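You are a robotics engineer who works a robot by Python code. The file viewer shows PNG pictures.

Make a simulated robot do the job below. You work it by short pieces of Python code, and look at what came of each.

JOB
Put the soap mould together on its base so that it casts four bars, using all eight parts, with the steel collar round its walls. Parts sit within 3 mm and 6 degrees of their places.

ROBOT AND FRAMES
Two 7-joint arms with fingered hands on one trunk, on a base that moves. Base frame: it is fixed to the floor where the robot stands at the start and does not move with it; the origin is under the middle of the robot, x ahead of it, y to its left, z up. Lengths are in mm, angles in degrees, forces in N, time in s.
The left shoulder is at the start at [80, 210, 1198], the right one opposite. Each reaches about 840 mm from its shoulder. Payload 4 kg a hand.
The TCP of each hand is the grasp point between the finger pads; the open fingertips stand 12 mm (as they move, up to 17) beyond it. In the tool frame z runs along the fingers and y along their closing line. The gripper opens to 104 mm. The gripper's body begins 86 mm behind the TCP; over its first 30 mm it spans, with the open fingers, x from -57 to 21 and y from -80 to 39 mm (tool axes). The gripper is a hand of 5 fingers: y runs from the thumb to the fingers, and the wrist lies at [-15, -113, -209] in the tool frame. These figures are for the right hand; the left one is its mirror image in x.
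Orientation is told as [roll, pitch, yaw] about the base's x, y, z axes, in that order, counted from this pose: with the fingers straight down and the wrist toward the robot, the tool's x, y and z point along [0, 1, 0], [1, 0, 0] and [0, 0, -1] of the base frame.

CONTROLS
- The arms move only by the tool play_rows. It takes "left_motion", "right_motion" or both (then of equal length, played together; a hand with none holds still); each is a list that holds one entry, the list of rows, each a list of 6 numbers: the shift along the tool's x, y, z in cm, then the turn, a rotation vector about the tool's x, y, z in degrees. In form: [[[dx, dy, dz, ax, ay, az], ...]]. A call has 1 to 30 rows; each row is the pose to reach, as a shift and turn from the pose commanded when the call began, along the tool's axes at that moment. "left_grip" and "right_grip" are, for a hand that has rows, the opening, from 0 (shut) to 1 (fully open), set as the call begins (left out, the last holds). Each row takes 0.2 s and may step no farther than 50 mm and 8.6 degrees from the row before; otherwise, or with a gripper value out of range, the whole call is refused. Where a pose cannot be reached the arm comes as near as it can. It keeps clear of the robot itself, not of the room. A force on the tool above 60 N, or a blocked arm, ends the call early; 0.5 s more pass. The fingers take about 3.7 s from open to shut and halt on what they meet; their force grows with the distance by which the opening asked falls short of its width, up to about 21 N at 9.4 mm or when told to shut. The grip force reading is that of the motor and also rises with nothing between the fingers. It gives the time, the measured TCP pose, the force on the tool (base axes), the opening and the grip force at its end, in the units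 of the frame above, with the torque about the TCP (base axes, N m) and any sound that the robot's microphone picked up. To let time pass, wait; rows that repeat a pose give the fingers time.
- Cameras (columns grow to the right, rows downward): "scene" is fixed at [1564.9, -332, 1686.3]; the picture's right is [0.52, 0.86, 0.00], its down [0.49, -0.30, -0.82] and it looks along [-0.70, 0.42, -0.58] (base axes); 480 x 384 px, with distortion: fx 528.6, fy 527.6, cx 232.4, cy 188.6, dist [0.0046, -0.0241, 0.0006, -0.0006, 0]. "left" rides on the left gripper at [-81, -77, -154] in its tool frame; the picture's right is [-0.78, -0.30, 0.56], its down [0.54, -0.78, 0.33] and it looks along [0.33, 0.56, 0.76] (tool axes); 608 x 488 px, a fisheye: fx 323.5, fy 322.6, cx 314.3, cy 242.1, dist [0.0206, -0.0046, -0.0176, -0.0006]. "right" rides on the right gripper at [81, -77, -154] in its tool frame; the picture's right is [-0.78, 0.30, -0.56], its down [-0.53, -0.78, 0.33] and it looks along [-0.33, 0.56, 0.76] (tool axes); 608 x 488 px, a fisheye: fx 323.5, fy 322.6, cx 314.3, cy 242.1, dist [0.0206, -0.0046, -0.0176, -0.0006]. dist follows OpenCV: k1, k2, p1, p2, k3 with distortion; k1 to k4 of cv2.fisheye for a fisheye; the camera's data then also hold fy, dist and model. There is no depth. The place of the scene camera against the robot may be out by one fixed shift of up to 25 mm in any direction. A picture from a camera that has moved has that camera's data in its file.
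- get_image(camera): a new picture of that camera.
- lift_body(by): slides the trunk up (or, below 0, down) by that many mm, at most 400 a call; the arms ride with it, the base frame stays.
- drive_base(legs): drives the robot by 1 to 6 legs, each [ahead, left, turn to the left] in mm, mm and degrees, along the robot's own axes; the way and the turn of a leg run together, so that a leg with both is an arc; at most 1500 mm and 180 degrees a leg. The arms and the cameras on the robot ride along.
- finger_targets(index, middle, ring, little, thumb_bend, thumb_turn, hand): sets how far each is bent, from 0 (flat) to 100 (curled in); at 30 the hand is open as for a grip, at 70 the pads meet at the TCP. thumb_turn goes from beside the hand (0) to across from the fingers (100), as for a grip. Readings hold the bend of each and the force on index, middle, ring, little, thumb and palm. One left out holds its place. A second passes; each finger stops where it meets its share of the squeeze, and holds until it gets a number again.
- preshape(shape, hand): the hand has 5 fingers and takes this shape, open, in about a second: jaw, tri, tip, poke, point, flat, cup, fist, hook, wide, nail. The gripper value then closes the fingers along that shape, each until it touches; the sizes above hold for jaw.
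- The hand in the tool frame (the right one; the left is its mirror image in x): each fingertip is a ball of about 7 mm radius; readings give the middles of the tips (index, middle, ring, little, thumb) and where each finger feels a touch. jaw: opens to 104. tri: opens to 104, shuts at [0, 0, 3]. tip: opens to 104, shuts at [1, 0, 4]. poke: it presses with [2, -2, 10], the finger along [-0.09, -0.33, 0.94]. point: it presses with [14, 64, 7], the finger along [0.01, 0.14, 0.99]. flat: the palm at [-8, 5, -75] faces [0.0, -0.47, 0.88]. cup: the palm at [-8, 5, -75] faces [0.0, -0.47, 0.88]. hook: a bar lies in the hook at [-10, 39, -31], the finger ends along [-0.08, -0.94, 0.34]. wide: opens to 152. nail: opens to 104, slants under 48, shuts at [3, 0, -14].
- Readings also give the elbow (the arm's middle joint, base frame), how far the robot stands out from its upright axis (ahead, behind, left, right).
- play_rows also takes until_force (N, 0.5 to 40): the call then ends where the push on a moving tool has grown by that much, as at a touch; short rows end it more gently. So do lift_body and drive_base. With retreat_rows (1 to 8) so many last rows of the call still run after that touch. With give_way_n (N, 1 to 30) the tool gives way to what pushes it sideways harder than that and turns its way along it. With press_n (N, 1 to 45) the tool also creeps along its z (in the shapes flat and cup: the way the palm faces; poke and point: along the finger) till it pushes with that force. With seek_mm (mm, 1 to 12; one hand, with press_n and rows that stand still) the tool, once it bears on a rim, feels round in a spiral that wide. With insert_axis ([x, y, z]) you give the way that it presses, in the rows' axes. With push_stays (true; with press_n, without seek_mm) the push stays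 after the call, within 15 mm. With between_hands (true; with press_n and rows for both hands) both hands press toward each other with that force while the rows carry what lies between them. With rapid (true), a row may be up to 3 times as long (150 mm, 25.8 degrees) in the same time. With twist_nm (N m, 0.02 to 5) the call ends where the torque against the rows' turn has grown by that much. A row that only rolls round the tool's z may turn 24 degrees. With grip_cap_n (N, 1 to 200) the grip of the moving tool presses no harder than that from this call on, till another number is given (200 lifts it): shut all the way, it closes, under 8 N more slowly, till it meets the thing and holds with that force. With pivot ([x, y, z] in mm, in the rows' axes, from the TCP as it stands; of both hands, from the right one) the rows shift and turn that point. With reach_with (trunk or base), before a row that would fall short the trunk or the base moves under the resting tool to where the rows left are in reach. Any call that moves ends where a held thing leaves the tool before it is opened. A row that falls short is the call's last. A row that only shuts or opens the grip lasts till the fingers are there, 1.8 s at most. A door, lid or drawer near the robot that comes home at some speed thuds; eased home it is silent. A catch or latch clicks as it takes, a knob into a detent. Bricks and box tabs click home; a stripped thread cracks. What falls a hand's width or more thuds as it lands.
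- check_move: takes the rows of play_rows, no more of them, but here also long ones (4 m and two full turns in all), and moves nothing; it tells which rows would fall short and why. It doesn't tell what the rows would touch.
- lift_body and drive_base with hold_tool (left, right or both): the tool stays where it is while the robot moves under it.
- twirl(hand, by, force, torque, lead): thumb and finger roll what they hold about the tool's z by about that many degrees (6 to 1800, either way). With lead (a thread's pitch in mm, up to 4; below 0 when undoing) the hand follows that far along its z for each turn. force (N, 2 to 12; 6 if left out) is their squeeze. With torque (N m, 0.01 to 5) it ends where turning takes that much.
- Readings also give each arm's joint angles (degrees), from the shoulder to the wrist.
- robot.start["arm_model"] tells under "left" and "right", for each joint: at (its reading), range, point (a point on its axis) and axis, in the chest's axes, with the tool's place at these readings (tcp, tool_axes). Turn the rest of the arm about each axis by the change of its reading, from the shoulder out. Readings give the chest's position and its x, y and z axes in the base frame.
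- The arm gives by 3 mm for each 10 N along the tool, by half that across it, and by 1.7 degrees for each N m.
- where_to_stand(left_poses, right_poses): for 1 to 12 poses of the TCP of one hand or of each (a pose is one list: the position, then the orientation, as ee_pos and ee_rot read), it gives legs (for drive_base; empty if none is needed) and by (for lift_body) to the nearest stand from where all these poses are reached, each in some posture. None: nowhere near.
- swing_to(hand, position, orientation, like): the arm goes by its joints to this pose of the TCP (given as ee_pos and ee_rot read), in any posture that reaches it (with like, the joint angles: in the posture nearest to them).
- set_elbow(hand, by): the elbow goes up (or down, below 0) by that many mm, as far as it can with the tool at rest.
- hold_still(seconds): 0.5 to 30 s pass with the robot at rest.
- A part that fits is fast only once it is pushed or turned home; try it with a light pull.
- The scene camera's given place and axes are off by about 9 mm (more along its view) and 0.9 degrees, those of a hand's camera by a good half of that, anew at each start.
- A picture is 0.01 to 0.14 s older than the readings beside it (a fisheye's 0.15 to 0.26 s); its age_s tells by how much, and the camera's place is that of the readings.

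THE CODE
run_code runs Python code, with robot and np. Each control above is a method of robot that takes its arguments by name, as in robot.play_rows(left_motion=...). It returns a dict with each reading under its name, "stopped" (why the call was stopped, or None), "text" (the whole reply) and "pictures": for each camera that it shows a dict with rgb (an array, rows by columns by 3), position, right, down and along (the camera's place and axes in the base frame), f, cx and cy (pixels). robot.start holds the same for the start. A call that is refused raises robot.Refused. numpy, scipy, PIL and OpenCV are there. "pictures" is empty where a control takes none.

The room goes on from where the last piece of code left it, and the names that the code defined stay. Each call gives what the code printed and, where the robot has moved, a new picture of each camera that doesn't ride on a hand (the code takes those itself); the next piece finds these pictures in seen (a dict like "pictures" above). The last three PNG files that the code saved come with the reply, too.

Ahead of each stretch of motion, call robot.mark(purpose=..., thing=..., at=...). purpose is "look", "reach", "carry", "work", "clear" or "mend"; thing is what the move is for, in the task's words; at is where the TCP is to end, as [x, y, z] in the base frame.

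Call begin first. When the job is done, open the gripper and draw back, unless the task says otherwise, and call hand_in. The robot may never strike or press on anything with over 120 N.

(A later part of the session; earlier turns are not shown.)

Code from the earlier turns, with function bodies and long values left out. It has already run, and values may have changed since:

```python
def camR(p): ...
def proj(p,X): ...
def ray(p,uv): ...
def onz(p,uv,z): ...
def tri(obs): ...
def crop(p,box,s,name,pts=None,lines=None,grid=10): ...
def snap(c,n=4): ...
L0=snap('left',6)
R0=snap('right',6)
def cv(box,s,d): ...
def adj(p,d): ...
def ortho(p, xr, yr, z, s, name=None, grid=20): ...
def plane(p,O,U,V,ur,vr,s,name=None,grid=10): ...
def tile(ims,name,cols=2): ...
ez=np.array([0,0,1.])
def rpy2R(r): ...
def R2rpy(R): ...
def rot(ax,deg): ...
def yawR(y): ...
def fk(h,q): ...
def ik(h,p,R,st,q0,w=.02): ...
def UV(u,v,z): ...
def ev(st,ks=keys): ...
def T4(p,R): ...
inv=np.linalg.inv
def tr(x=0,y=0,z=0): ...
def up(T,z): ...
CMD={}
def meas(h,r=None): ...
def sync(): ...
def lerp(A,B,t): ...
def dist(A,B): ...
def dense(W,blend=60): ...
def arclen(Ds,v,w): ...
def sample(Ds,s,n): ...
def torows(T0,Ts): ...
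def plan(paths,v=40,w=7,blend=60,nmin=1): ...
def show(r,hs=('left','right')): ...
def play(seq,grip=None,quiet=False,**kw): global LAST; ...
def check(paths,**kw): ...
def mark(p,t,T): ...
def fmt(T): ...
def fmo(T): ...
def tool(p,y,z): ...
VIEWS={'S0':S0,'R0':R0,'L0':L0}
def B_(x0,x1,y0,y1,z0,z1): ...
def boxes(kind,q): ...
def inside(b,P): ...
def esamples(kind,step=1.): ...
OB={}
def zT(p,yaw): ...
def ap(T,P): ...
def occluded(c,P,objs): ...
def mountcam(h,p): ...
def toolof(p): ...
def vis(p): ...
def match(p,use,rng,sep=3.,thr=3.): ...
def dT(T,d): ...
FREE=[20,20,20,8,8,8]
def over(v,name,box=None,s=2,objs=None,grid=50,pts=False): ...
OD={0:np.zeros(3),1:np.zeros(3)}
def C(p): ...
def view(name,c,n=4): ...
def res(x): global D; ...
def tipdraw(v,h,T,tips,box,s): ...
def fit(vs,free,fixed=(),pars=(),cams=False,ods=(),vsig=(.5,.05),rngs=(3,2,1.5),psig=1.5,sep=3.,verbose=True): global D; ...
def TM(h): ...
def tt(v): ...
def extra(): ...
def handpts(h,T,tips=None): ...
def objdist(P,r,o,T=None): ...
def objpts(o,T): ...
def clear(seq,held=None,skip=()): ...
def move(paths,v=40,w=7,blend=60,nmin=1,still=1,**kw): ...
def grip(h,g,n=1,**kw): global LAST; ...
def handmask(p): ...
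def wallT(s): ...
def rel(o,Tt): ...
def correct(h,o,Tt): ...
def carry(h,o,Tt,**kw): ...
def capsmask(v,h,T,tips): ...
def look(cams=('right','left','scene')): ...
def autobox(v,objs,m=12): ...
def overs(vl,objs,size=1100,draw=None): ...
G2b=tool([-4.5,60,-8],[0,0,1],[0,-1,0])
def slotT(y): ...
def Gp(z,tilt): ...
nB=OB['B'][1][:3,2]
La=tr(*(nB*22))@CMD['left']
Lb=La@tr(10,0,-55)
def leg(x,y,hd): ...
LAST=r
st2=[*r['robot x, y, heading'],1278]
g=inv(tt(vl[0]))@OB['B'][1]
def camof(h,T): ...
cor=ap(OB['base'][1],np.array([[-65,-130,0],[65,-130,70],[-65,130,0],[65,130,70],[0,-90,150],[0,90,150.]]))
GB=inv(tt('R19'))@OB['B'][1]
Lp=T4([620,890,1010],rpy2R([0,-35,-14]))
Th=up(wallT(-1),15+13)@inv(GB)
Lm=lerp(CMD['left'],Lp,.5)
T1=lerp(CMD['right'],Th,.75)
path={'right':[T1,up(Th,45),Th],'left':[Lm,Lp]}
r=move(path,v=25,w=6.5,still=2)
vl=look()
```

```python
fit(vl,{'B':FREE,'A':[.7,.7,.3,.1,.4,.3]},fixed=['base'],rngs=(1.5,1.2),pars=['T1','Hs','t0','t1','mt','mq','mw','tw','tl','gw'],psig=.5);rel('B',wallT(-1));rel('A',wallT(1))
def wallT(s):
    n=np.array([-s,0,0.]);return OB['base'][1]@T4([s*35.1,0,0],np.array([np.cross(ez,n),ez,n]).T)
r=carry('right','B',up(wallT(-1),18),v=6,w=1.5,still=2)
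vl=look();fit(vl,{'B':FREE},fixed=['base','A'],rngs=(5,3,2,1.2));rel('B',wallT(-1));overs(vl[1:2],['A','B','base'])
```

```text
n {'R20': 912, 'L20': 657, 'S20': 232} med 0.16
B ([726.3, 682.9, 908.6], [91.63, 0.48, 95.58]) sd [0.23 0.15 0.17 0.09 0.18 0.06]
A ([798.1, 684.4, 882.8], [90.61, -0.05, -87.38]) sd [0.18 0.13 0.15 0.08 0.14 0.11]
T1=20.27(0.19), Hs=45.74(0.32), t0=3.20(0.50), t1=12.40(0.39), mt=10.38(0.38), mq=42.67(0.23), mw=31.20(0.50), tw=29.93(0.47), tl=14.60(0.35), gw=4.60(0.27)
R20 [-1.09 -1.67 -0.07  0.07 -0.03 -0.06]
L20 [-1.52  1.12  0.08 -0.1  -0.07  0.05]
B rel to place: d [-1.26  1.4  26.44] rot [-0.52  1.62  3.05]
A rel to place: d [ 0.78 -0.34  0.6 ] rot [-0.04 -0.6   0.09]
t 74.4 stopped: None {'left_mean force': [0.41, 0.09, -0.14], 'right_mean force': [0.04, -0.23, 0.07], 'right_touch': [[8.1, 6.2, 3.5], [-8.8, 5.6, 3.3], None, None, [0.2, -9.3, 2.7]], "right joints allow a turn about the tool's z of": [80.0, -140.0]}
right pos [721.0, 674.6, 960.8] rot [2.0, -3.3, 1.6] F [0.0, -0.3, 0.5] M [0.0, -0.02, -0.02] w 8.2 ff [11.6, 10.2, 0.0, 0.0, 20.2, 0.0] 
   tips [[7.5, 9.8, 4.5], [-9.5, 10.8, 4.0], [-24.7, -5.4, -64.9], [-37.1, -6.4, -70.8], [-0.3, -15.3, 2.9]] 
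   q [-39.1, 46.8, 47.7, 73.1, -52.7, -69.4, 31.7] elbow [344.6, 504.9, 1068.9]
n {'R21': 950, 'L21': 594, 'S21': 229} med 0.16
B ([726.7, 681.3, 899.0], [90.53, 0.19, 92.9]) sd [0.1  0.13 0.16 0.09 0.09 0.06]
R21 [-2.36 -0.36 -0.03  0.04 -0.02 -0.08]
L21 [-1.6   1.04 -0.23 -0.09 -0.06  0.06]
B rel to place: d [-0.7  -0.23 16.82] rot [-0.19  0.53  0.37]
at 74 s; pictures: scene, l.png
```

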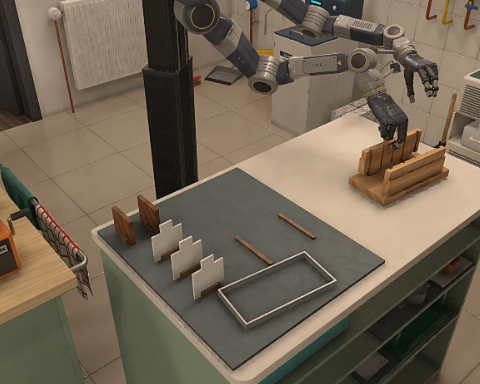

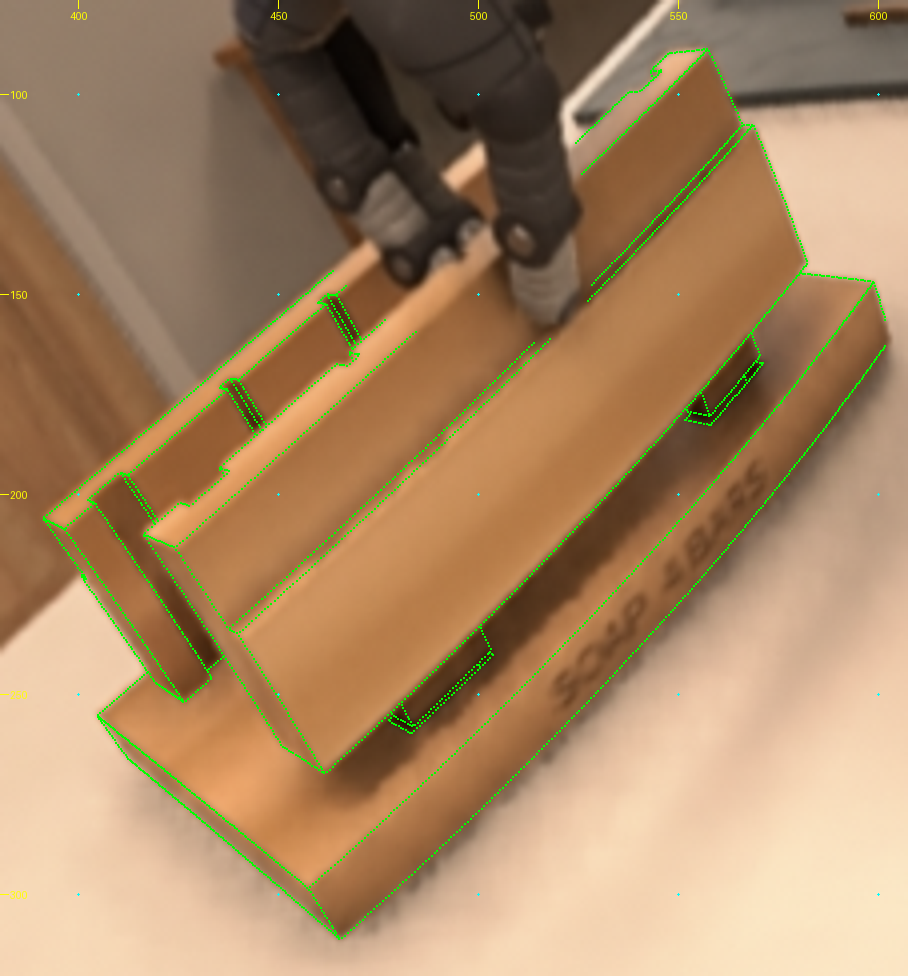

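```python
def insert(h,o,Tt,z0,z1,gain=1.,step=3,until=5,**kw):
    T0=CMD[h].copy();A=lerp(T0,correct(h,o,up(Tt,z0)),gain);A[2,3]=correct(h,o,up(Tt,z0))[2,3];n=int(np.ceil((z0-z1)/step))
    seq=[A]+[up(A,-d) for d in np.r_[min(1.5,step),np.linspace(0,z0-z1,n+1)[1:]]];r=play({h:seq+seq[-1:]},until_force=until,**kw);OB[o][1]=lerp(CMD[h],meas(h),.5)@inv(T0)@OB[o][1];return r
r=insert('right','B',wallT(-1),16.8,-2.5,gain=.8)
vl=look();fit(vl,{'B':FREE},fixed=['base','A'],rngs=(5,3,2,1.2));rel('B',wallT(-1));overs(vl[:2],['A','B','base'])
```

```text
resync right [16.8  0.2]
t 76.1 stopped: stopped in row 6 (right hand): the force on the tool changed by as much as was asked; the commanded pose now lies on the row's line, as far along as the tool got {'right_touch': [[9.9, 5.3, 3.8], [-10.7, 8.2, 4.0], None, None, [-1.1, -10.5, 2.9]], "right joints allow a turn about the tool's z of": [80.0, -150.0], 'stopped in row 6 (right hand)': "the force on the tool changed by as much as was asked; the commanded pose now lies on the row's line, as far along as the tool got"}
right pos [720.7, 674.9, 959.8] rot [2.2, -4.1, 1.1] F [0.4, -0.4, 1.0] M [-0.01, 0.0, 0.02] w 8.8 ff [8.8, 11.7, 0.1, 0.1, 20.8, 0.0] 
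   tips [[8.5, 10.3, 4.6], [-10.2, 10.8, 4.8], [-24.7, -5.4, -64.9], [-37.1, -6.4, -70.8], [-1.8, -13.8, 1.6]] 
   q [-39.3, 46.3, 47.3, 72.9, -53.2, -68.9, 33.1] elbow [343.5, 503.1, 1069.3]
n {'R22': 907, 'L22': 522, 'S22': 222} med 0.15
B ([726.4, 682.4, 898.0], [89.6, 0.02, 95.41]) sd [0.14 0.41 0.21 0.11 0.1  0.08]
R22 [-2.8  -1.1   1.74  0.1  -0.03 -0.07]
L22 [-1.34  1.26  0.13 -0.08 -0.06  0.04]
B rel to place: d [-0.92  0.9  15.83] rot [-0.   -0.4   2.88]
at 76 s; pictures: scene, r.png, l.png
```

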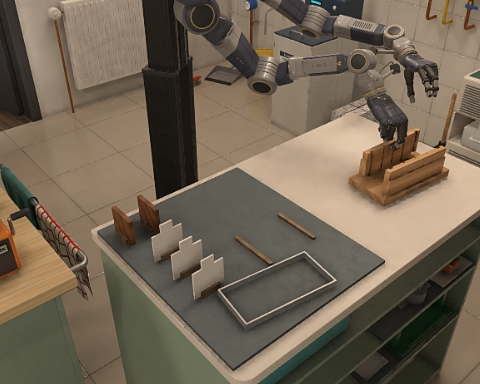

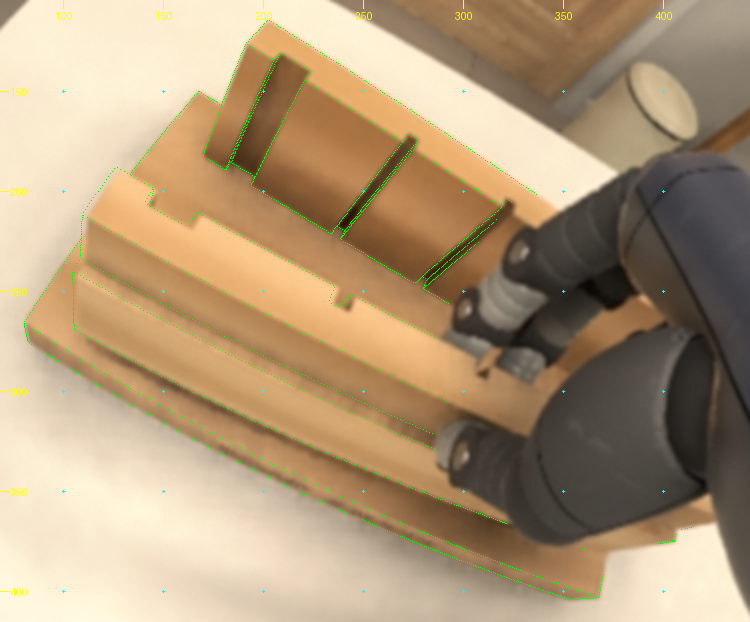

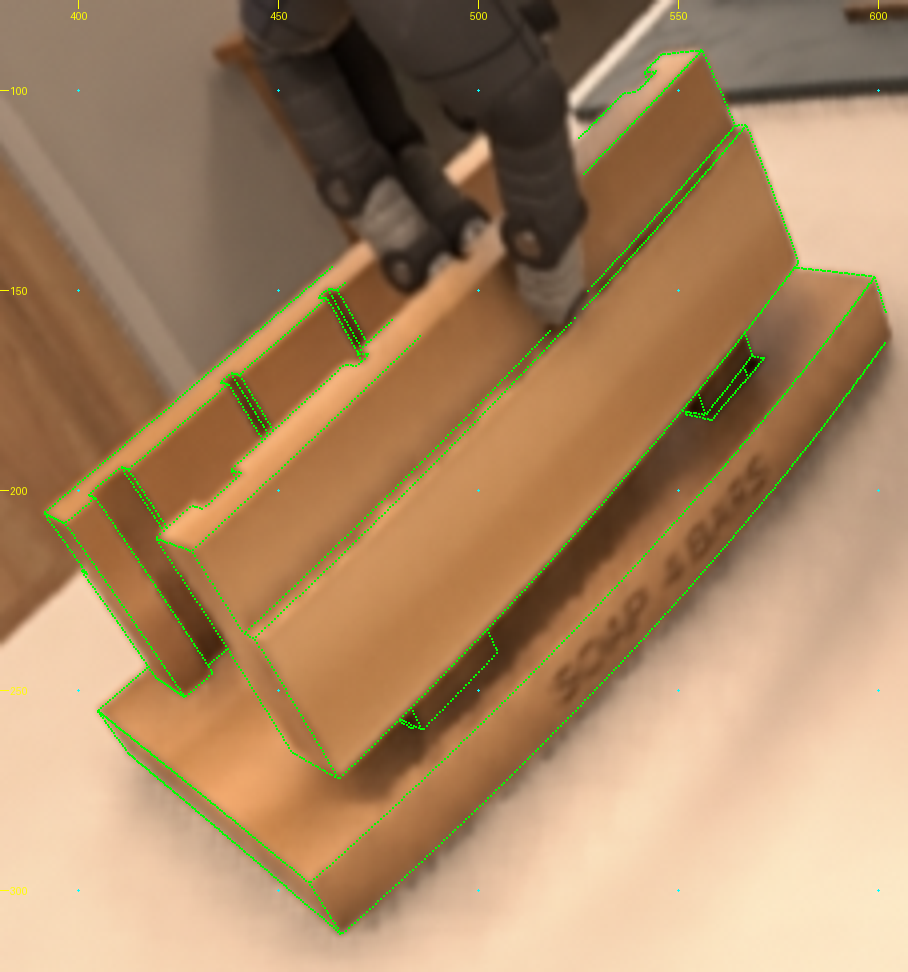

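```python
for v in vl: VIEWS[v]['d']=np.zeros(6)
OD[2][:2]=[-1.2,-1.0]
fit(vl,{},fixed=['base','A'],rngs=(4,3,2,1.2),ods=[2])
OB['B'][1]=dT(OB['B'][1],np.array([0,-1.2,0,0,0,0]))
fit(vl,{'B':FREE},fixed=['base','A'],rngs=(3,2,1.2));rel('B',wallT(-1));overs(vl[:1],['A','B','base'],1500)
fit(vl,{'B':FREE,'base':[2,2,2,.01,.01,1],'A':[2,2,2,.1,.5,1]},rngs=(2,1.2));rel('B',wallT(-1));rel('A',wallT(1))
```

```text
n {'R22': 562, 'L22': 332, 'S22': 189} med 0.17
R22 [-1.18  0.45  2.    0.02  0.02 -0.01]
L22 [ 0.26  0.37 -0.4  -0.01  0.02  0.03]
OD 2 [ 0.73  1.36 -0.06]
n {'R22': 948, 'L22': 583, 'S22': 222} med 0.16
B ([726.7, 681.4, 897.7], [89.7, -0.02, 95.49]) sd [0.11 0.14 0.17 0.1  0.09 0.07]
R22 [-1.23  0.36  2.03  0.    0.03 -0.03]
L22 [ 0.25  0.29 -0.84 -0.01  0.01  0.06]
B rel to place: d [-0.67 -0.2  15.5 ] rot [ 0.03 -0.3   2.96]
n {'R22': 937, 'L22': 599, 'S22': 223} med 0.16
B ([727.1, 681.0, 898.2], [89.72, 0.02, 95.47]) sd [0.37 0.44 0.39 0.1  0.1  0.08]
base ([762.7, 682.9, 883.0], [-0.01, -0.0, 2.55]) sd [0.37 0.44 0.38 0.01 0.01 0.07]
A ([798.5, 684.0, 883.2], [90.48, -0.06, -87.41]) sd [0.38 0.44 0.39 0.08 0.14 0.12]
R22 [-0.56  0.09  1.88  0.01  0.03 -0.03]
L22 [ 0.17 -0.21 -0.72  0.    0.01  0.04]
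B rel to place: d [-0.63 -0.26 15.18] rot [-0.01 -0.27  2.92]
A rel to place: d [ 0.64 -0.48  0.23] rot [-0.05 -0.48  0.04]
at 76 s; pictures: r.png
```

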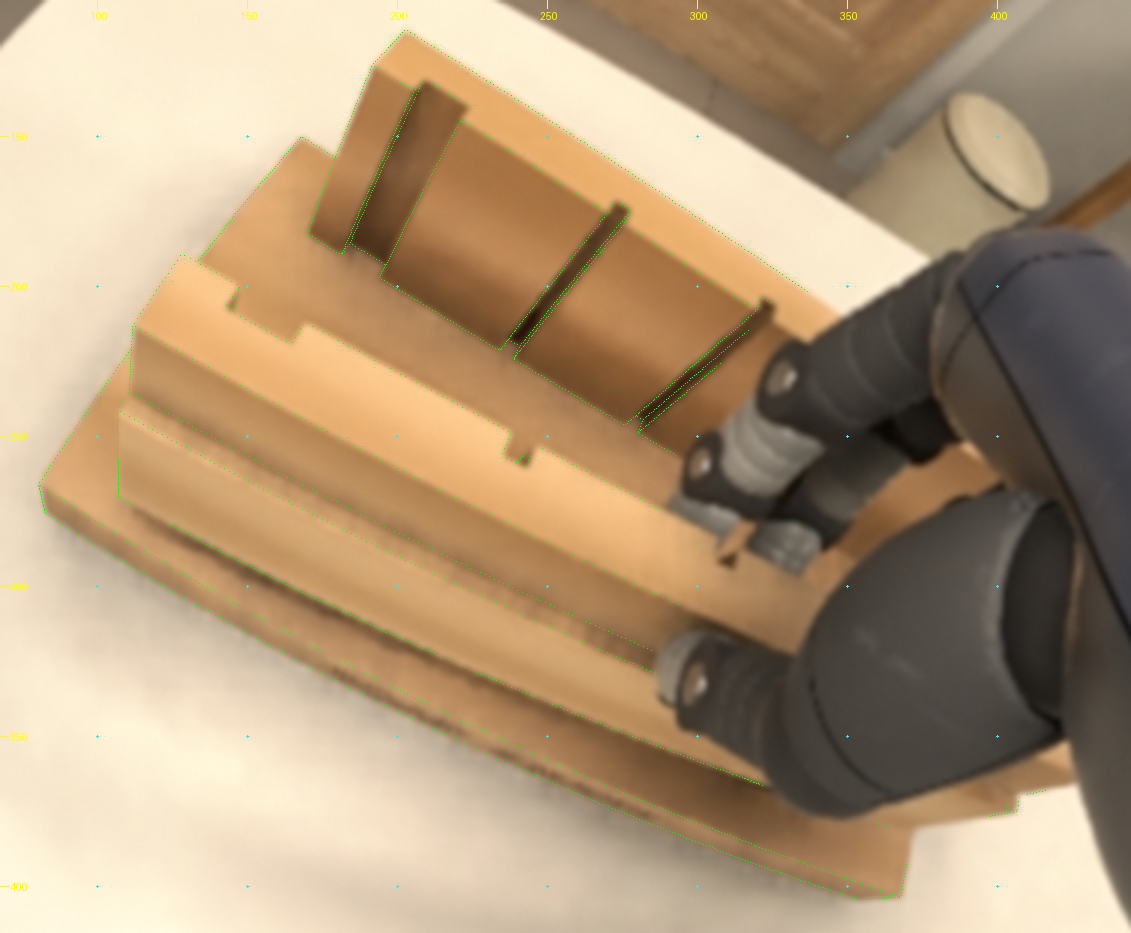

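```python
def wallT(s):
    n=np.array([-s,0,0.]);return OB['base'][1]@T4([s*35.3,0,0],np.array([np.cross(ez,n),ez,n]).T)
mark('work','second side wall',wallT(-1)@inv(GB))
T0=CMD['right'].copy();Tt=dT(up(wallT(-1),15.1),np.array([0,0,0,0,0,-.3]));T1=correct('right','B',Tt)
seq=[lerp(T0,T1,t) for t in(.2,.4,.55,.65,.74,.82,.88,.94,1,1)]
r=play({'right':seq},press_n=2,insert_axis=(T0[:3,:3].T@-ez).tolist());print(r['text'][:400])
OB['B'][1]=meas('right')@inv(T0)@OB['B'][1]
def measure(o,fixed,Tt,cams=('right','left','scene'),rngs=(5,3,2,1.2),fr=FREE):
    vl=look(cams);fit(vl,{},fixed=fixed,rngs=(4,2.5,1.5),verbose=False);fit(vl,{o:fr},fixed=fixed,rngs=rngs);rel(o,Tt);return vl
vl=measure('B',['base','A'],wallT(-1));overs(vl[:2],['A','B','base'])
```

```text
resync right [0.8 0.4]
t 78.3 stopped: None {'right_touch': [[8.0, 5.3, 4.0], [-10.5, 7.1, 3.9], None, None, [-1.3, -9.9, 3.5]], "right joints allow a turn about the tool's z of": [70.0, -150.0]}
right pos [720.3, 675.3, 959.8] rot [2.1, -3.7, -1.7] F [0.1, -1.9, 2.6] M [0.0, -0.01, 0.11] w 8.8 ff [8.6, 12.1, 0.0, 0.0, 20.7, 0.0] 
   tips [[8.0, 9.9, 4.3], [-10.7, 12.3, 4.7], [-24.7, -5.4, -64.9], [-37.1, -6.4, -70.8], [-1.8, -13.8, 1.6]] 
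   q [-39.1, 47.2, 47.0, 71.3, -55.6, -70.0, 36.8] elbow [346.1, 507.8, 1069.8]
time: 78.3
left_ee_pos: [619.3, 887.4, 1008.9]
left_ee_rot: [-0.2, -35.0, -13.6]
left_wrist_force: [0.3, 0.1, 0.4]
left_torque: [0.0, -0.02, 0.0]
left_gripper_width: 83.4
left_finger_force: 0.0
left_shape: tri
left_bend: [38.0, 38.0, 95.0, 96.0, 38.0, 99.0]
left_finger forces: [0.0, 0.0, 0.0, 0.0, 0.1, 0.0]
left_fingertips: [[-8.2, 47.3, 4.2], [9.2, 48.8, 3.9], [25.1, -6.7, -55.4], [37.3, -7.3, -6
n {'R23': 944, 'L23': 602, 'S23': 227} med 0.16
B ([726.8, 681.1, 898.1], [90.13, 0.07, 94.71]) sd [0.1  0.15 0.17 0.1  0.09 0.07]
R23 [ 0.66  0.81  0.2   0.02  0.08 -0.03]
L23 [-0.2  -0.47 -0.71 -0.01  0.03  0.05]
B rel to place: d [-0.66 -0.2  15.1 ] rot [-0.06  0.13  2.16]
at 78 s; pictures: scene, r.png, l.png
```

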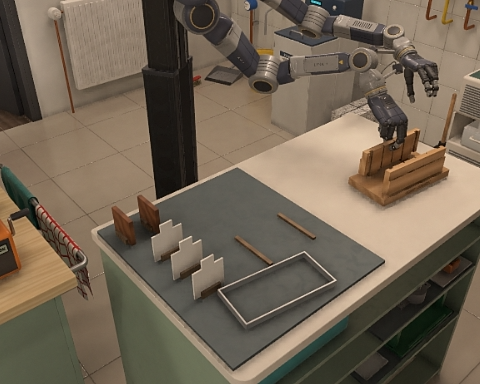

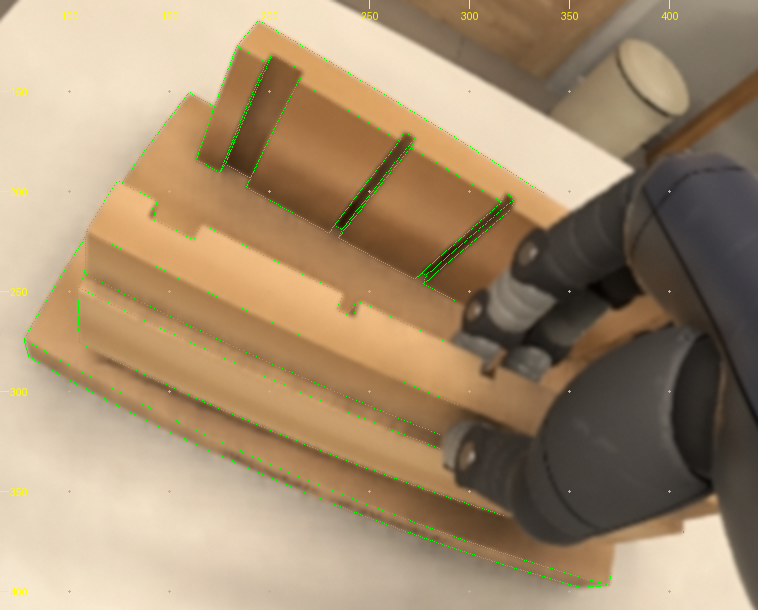

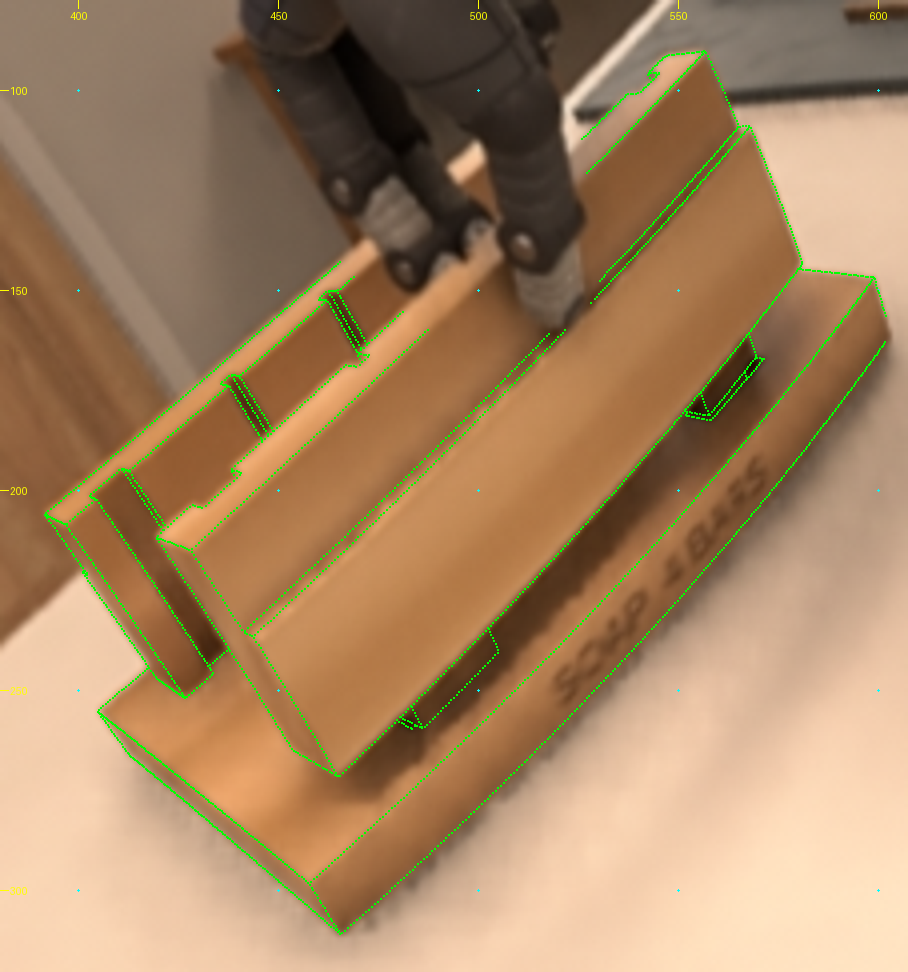

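```python
T=tr(.3,0,2)@CMD['right']
r=play({'right':[T,T,T]});OB['B'][1]=dT(OB['B'][1],np.array([0,0,1.2,0,0,-2.]))
vl=measure('B',['base','A'],wallT(-1));overs(vl[:2],['A','B','base'])
```

```text
t 79.2 stopped: None {'left_mean force': [0.05, 0.27, 0.03], 'right_mean force': [-0.14, -0.42, -0.17], 'right_touch': [[8.5, 6.7, 3.7], [-8.8, 6.4, 4.4], None, None, [0.8, -10.3, 2.9]], "right joints allow a turn about the tool's z of": [70.0, -150.0]}
right pos [720.6, 674.9, 960.1] rot [2.3, -3.8, -2.0] F [0.9, -0.3, 0.3] M [-0.01, -0.04, 0.05] w 7.9 ff [9.2, 9.8, 0.0, 0.0, 18.9, 0.0] 
   tips [[8.0, 9.9, 4.3], [-8.4, 10.8, 3.9], [-24.7, -5.4, -64.9], [-37.1, -6.4, -70.8], [-1.0, -15.4, 3.2]] 
   q [-39.2, 47.1, 47.1, 71.6, -55.6, -70.0, 37.0] elbow [346.1, 507.8, 1069.8]
n {'R24': 947, 'L24': 602, 'S24': 232} med 0.16
B ([727.3, 682.0, 897.3], [90.73, -0.1, 91.76]) sd [0.1  0.13 0.17 0.1  0.09 0.06]
R24 [-0.3  -0.03  0.75 -0.    0.05  0.02]
L24 [-0.27 -0.7  -0.47 -0.    0.03  0.05]
B rel to place: d [-0.13  0.74 14.35] rot [ 0.11  0.73 -0.79]
at 79 s; pictures: scene, r.png, l.png
```

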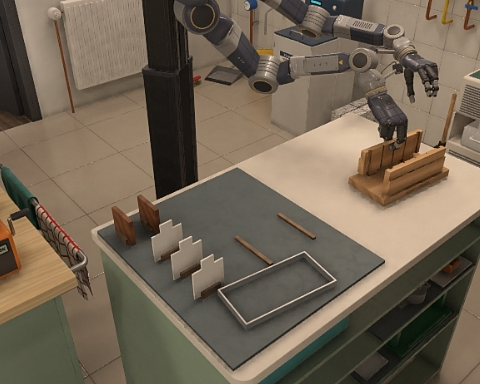

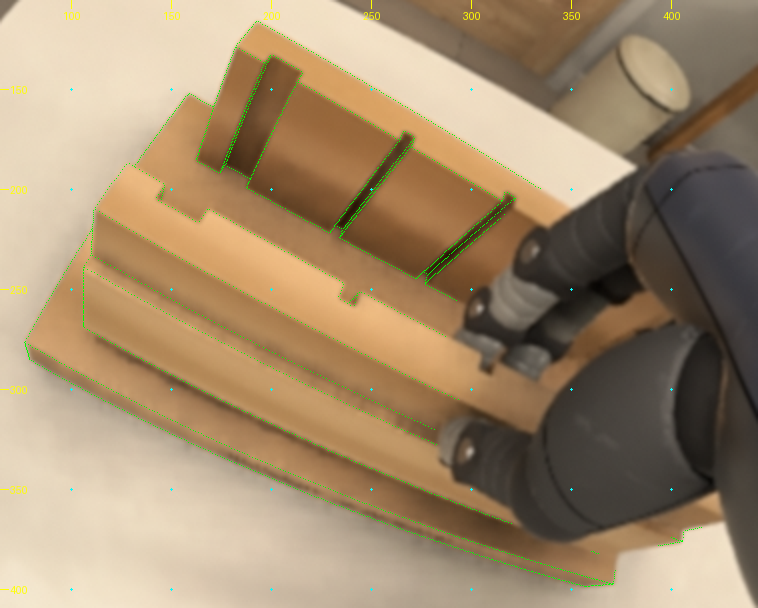

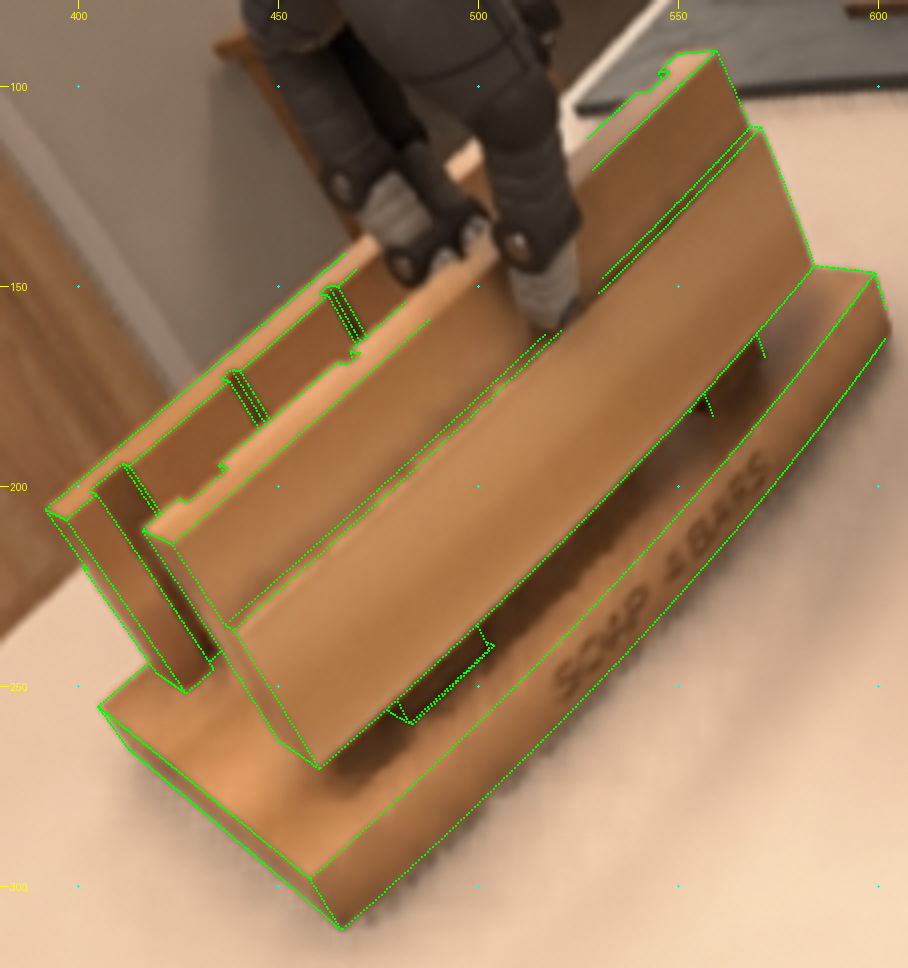

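```python
r=insert('right','B',wallT(-1),13.8,-3,gain=.5,until=6)
vl=measure('B',['base','A'],wallT(-1));overs(vl[:2],['A','B','base'])
```

```text
resync right [15.1  0.6]
t 80.8 stopped: stopped in row 5 (right hand): the force on the tool changed by as much as was asked; the commanded pose now lies on the row's line, as far along as the tool got {'right_touch': [[9.0, 6.1, 3.3], [-8.5, 6.0, 4.3], None, None, [0.6, -9.9, 2.9]], "right joints allow a turn about the tool's z of": [70.0, -150.0], 'stopped in row 5 (right hand)': "the force on the tool changed by as much as was asked; the commanded pose now lies on the row's line, as far along as the tool got"}
right pos [720.9, 674.7, 959.5] rot [2.3, -4.5, -1.6] F [-0.4, -1.3, 0.8] M [0.02, -0.03, 0.02] w 7.9 ff [9.1, 10.2, 0.1, 0.0, 19.7, 0.0] 
   tips [[8.0, 9.9, 4.3], [-8.4, 10.8, 3.9], [-24.7, -5.4, -64.9], [-37.1, -6.4, -70.8], [-1.0, -15.4, 3.2]] 
   q [-39.3, 46.5, 46.8, 71.7, -55.5, -69.4, 37.1] elbow [345.6, 501.2, 1068.3]
n {'R25': 1009, 'L25': 610, 'S25': 240} med 0.17
B ([729.5, 681.8, 898.0], [88.83, -0.42, 89.92]) sd [0.1  0.13 0.16 0.09 0.09 0.06]
R25 [1.18 0.44 1.19 0.   0.11 0.02]
L25 [-0.05 -0.29 -0.21 -0.03  0.03  0.05]
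B rel to place: d [ 2.02  0.44 14.97] rot [ 0.4  -1.17 -2.63]
at 81 s; pictures: scene, r.png, l.png
```

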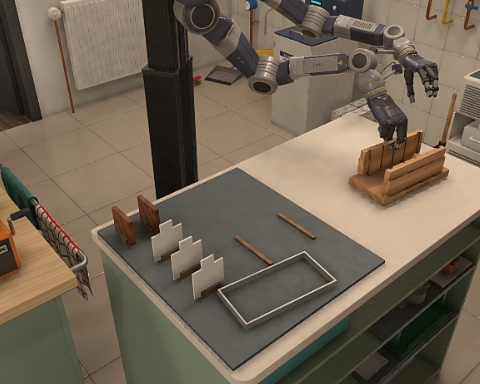

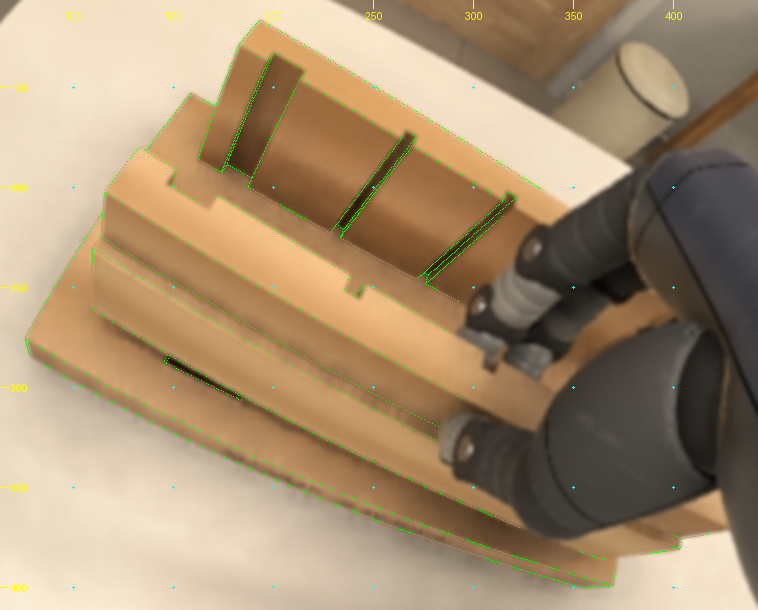

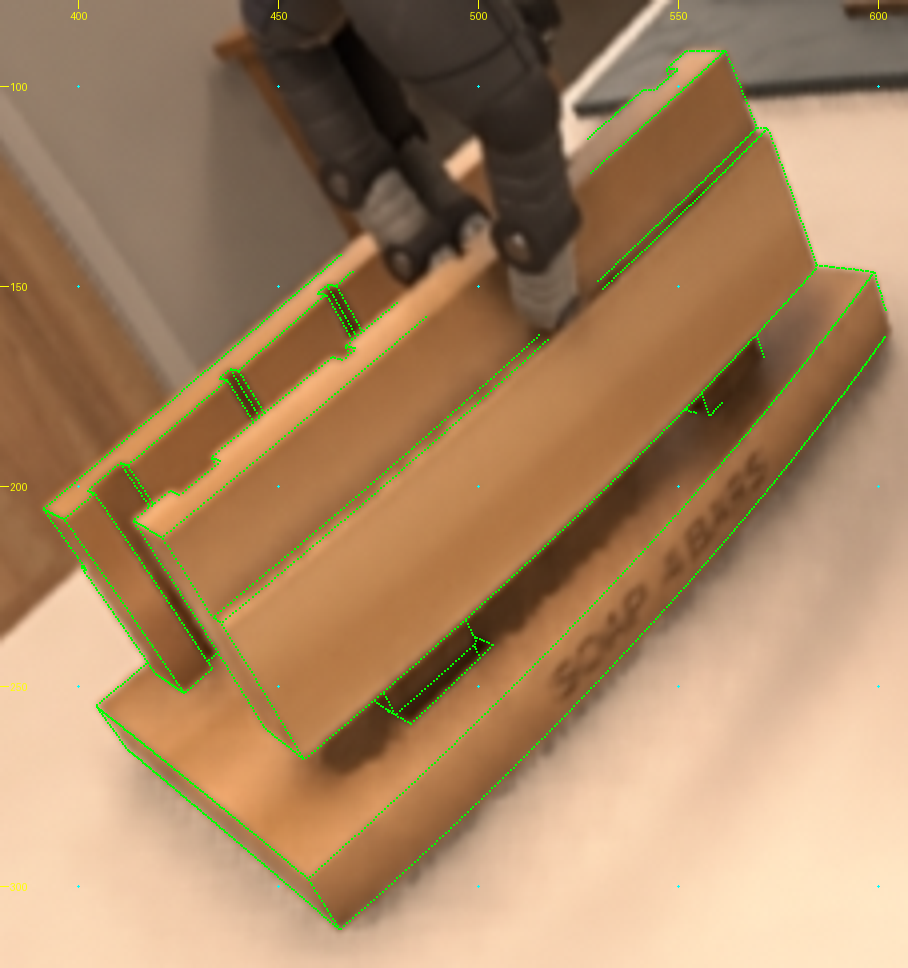

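```python
def enh(v,box,s,objs=None,lo=15,hi=130,ov=True):
    p=VIEWS[v];sv=p['rgb'];p['rgb']=(np.clip((sv.astype(float)-[lo,lo*.6,lo*.3])/(hi-lo),0,1)**.7*255).astype(np.uint8)
    im=over(v,'t.png',box,s,objs=objs if ov else ['none'],grid=10);p['rgb']=sv;return im
ims=[]
for v in('L20','L21','L24','L25'):
    ims+=[enh(v,(465,222,510,267),9,ov=False),enh(v,(465,222,510,267),9),enh(v,(538,145,583,190),9,ov=False),enh(v,(538,145,583,190),9)]
tile(ims,'a.png',4)
Tb=OB['base'][1];ims=[]
for v in('L8','L11','L12'):
    fit([v],{},fixed=['base'],rngs=(2,1.2),verbose=False)
    for y in(-66,66): ims.append(plane(C(VIEWS[v]),Tb[:3,3],Tb[:3,1],Tb[:3,0],(y-25,y+25),(-70,-30),12,grid=5))
tile(ims,'b.png',2)
T=OB['A0'][1];T2=OB['B0'][1]
tile([plane(C(VIEWS[v]),ap(T2,np.array([0,-14.8,0])),T2[:3,0],T2[:3,2],(x-45,x+45),(-25,15),9,grid=5) for v,x in(('R13',-66),('R14',-66),('R4',66),('R3',66),('R2',66),('R2',-66))],'c.png',2)
```

```text
at 81 s; pictures: a.png, b.png, c.png
```

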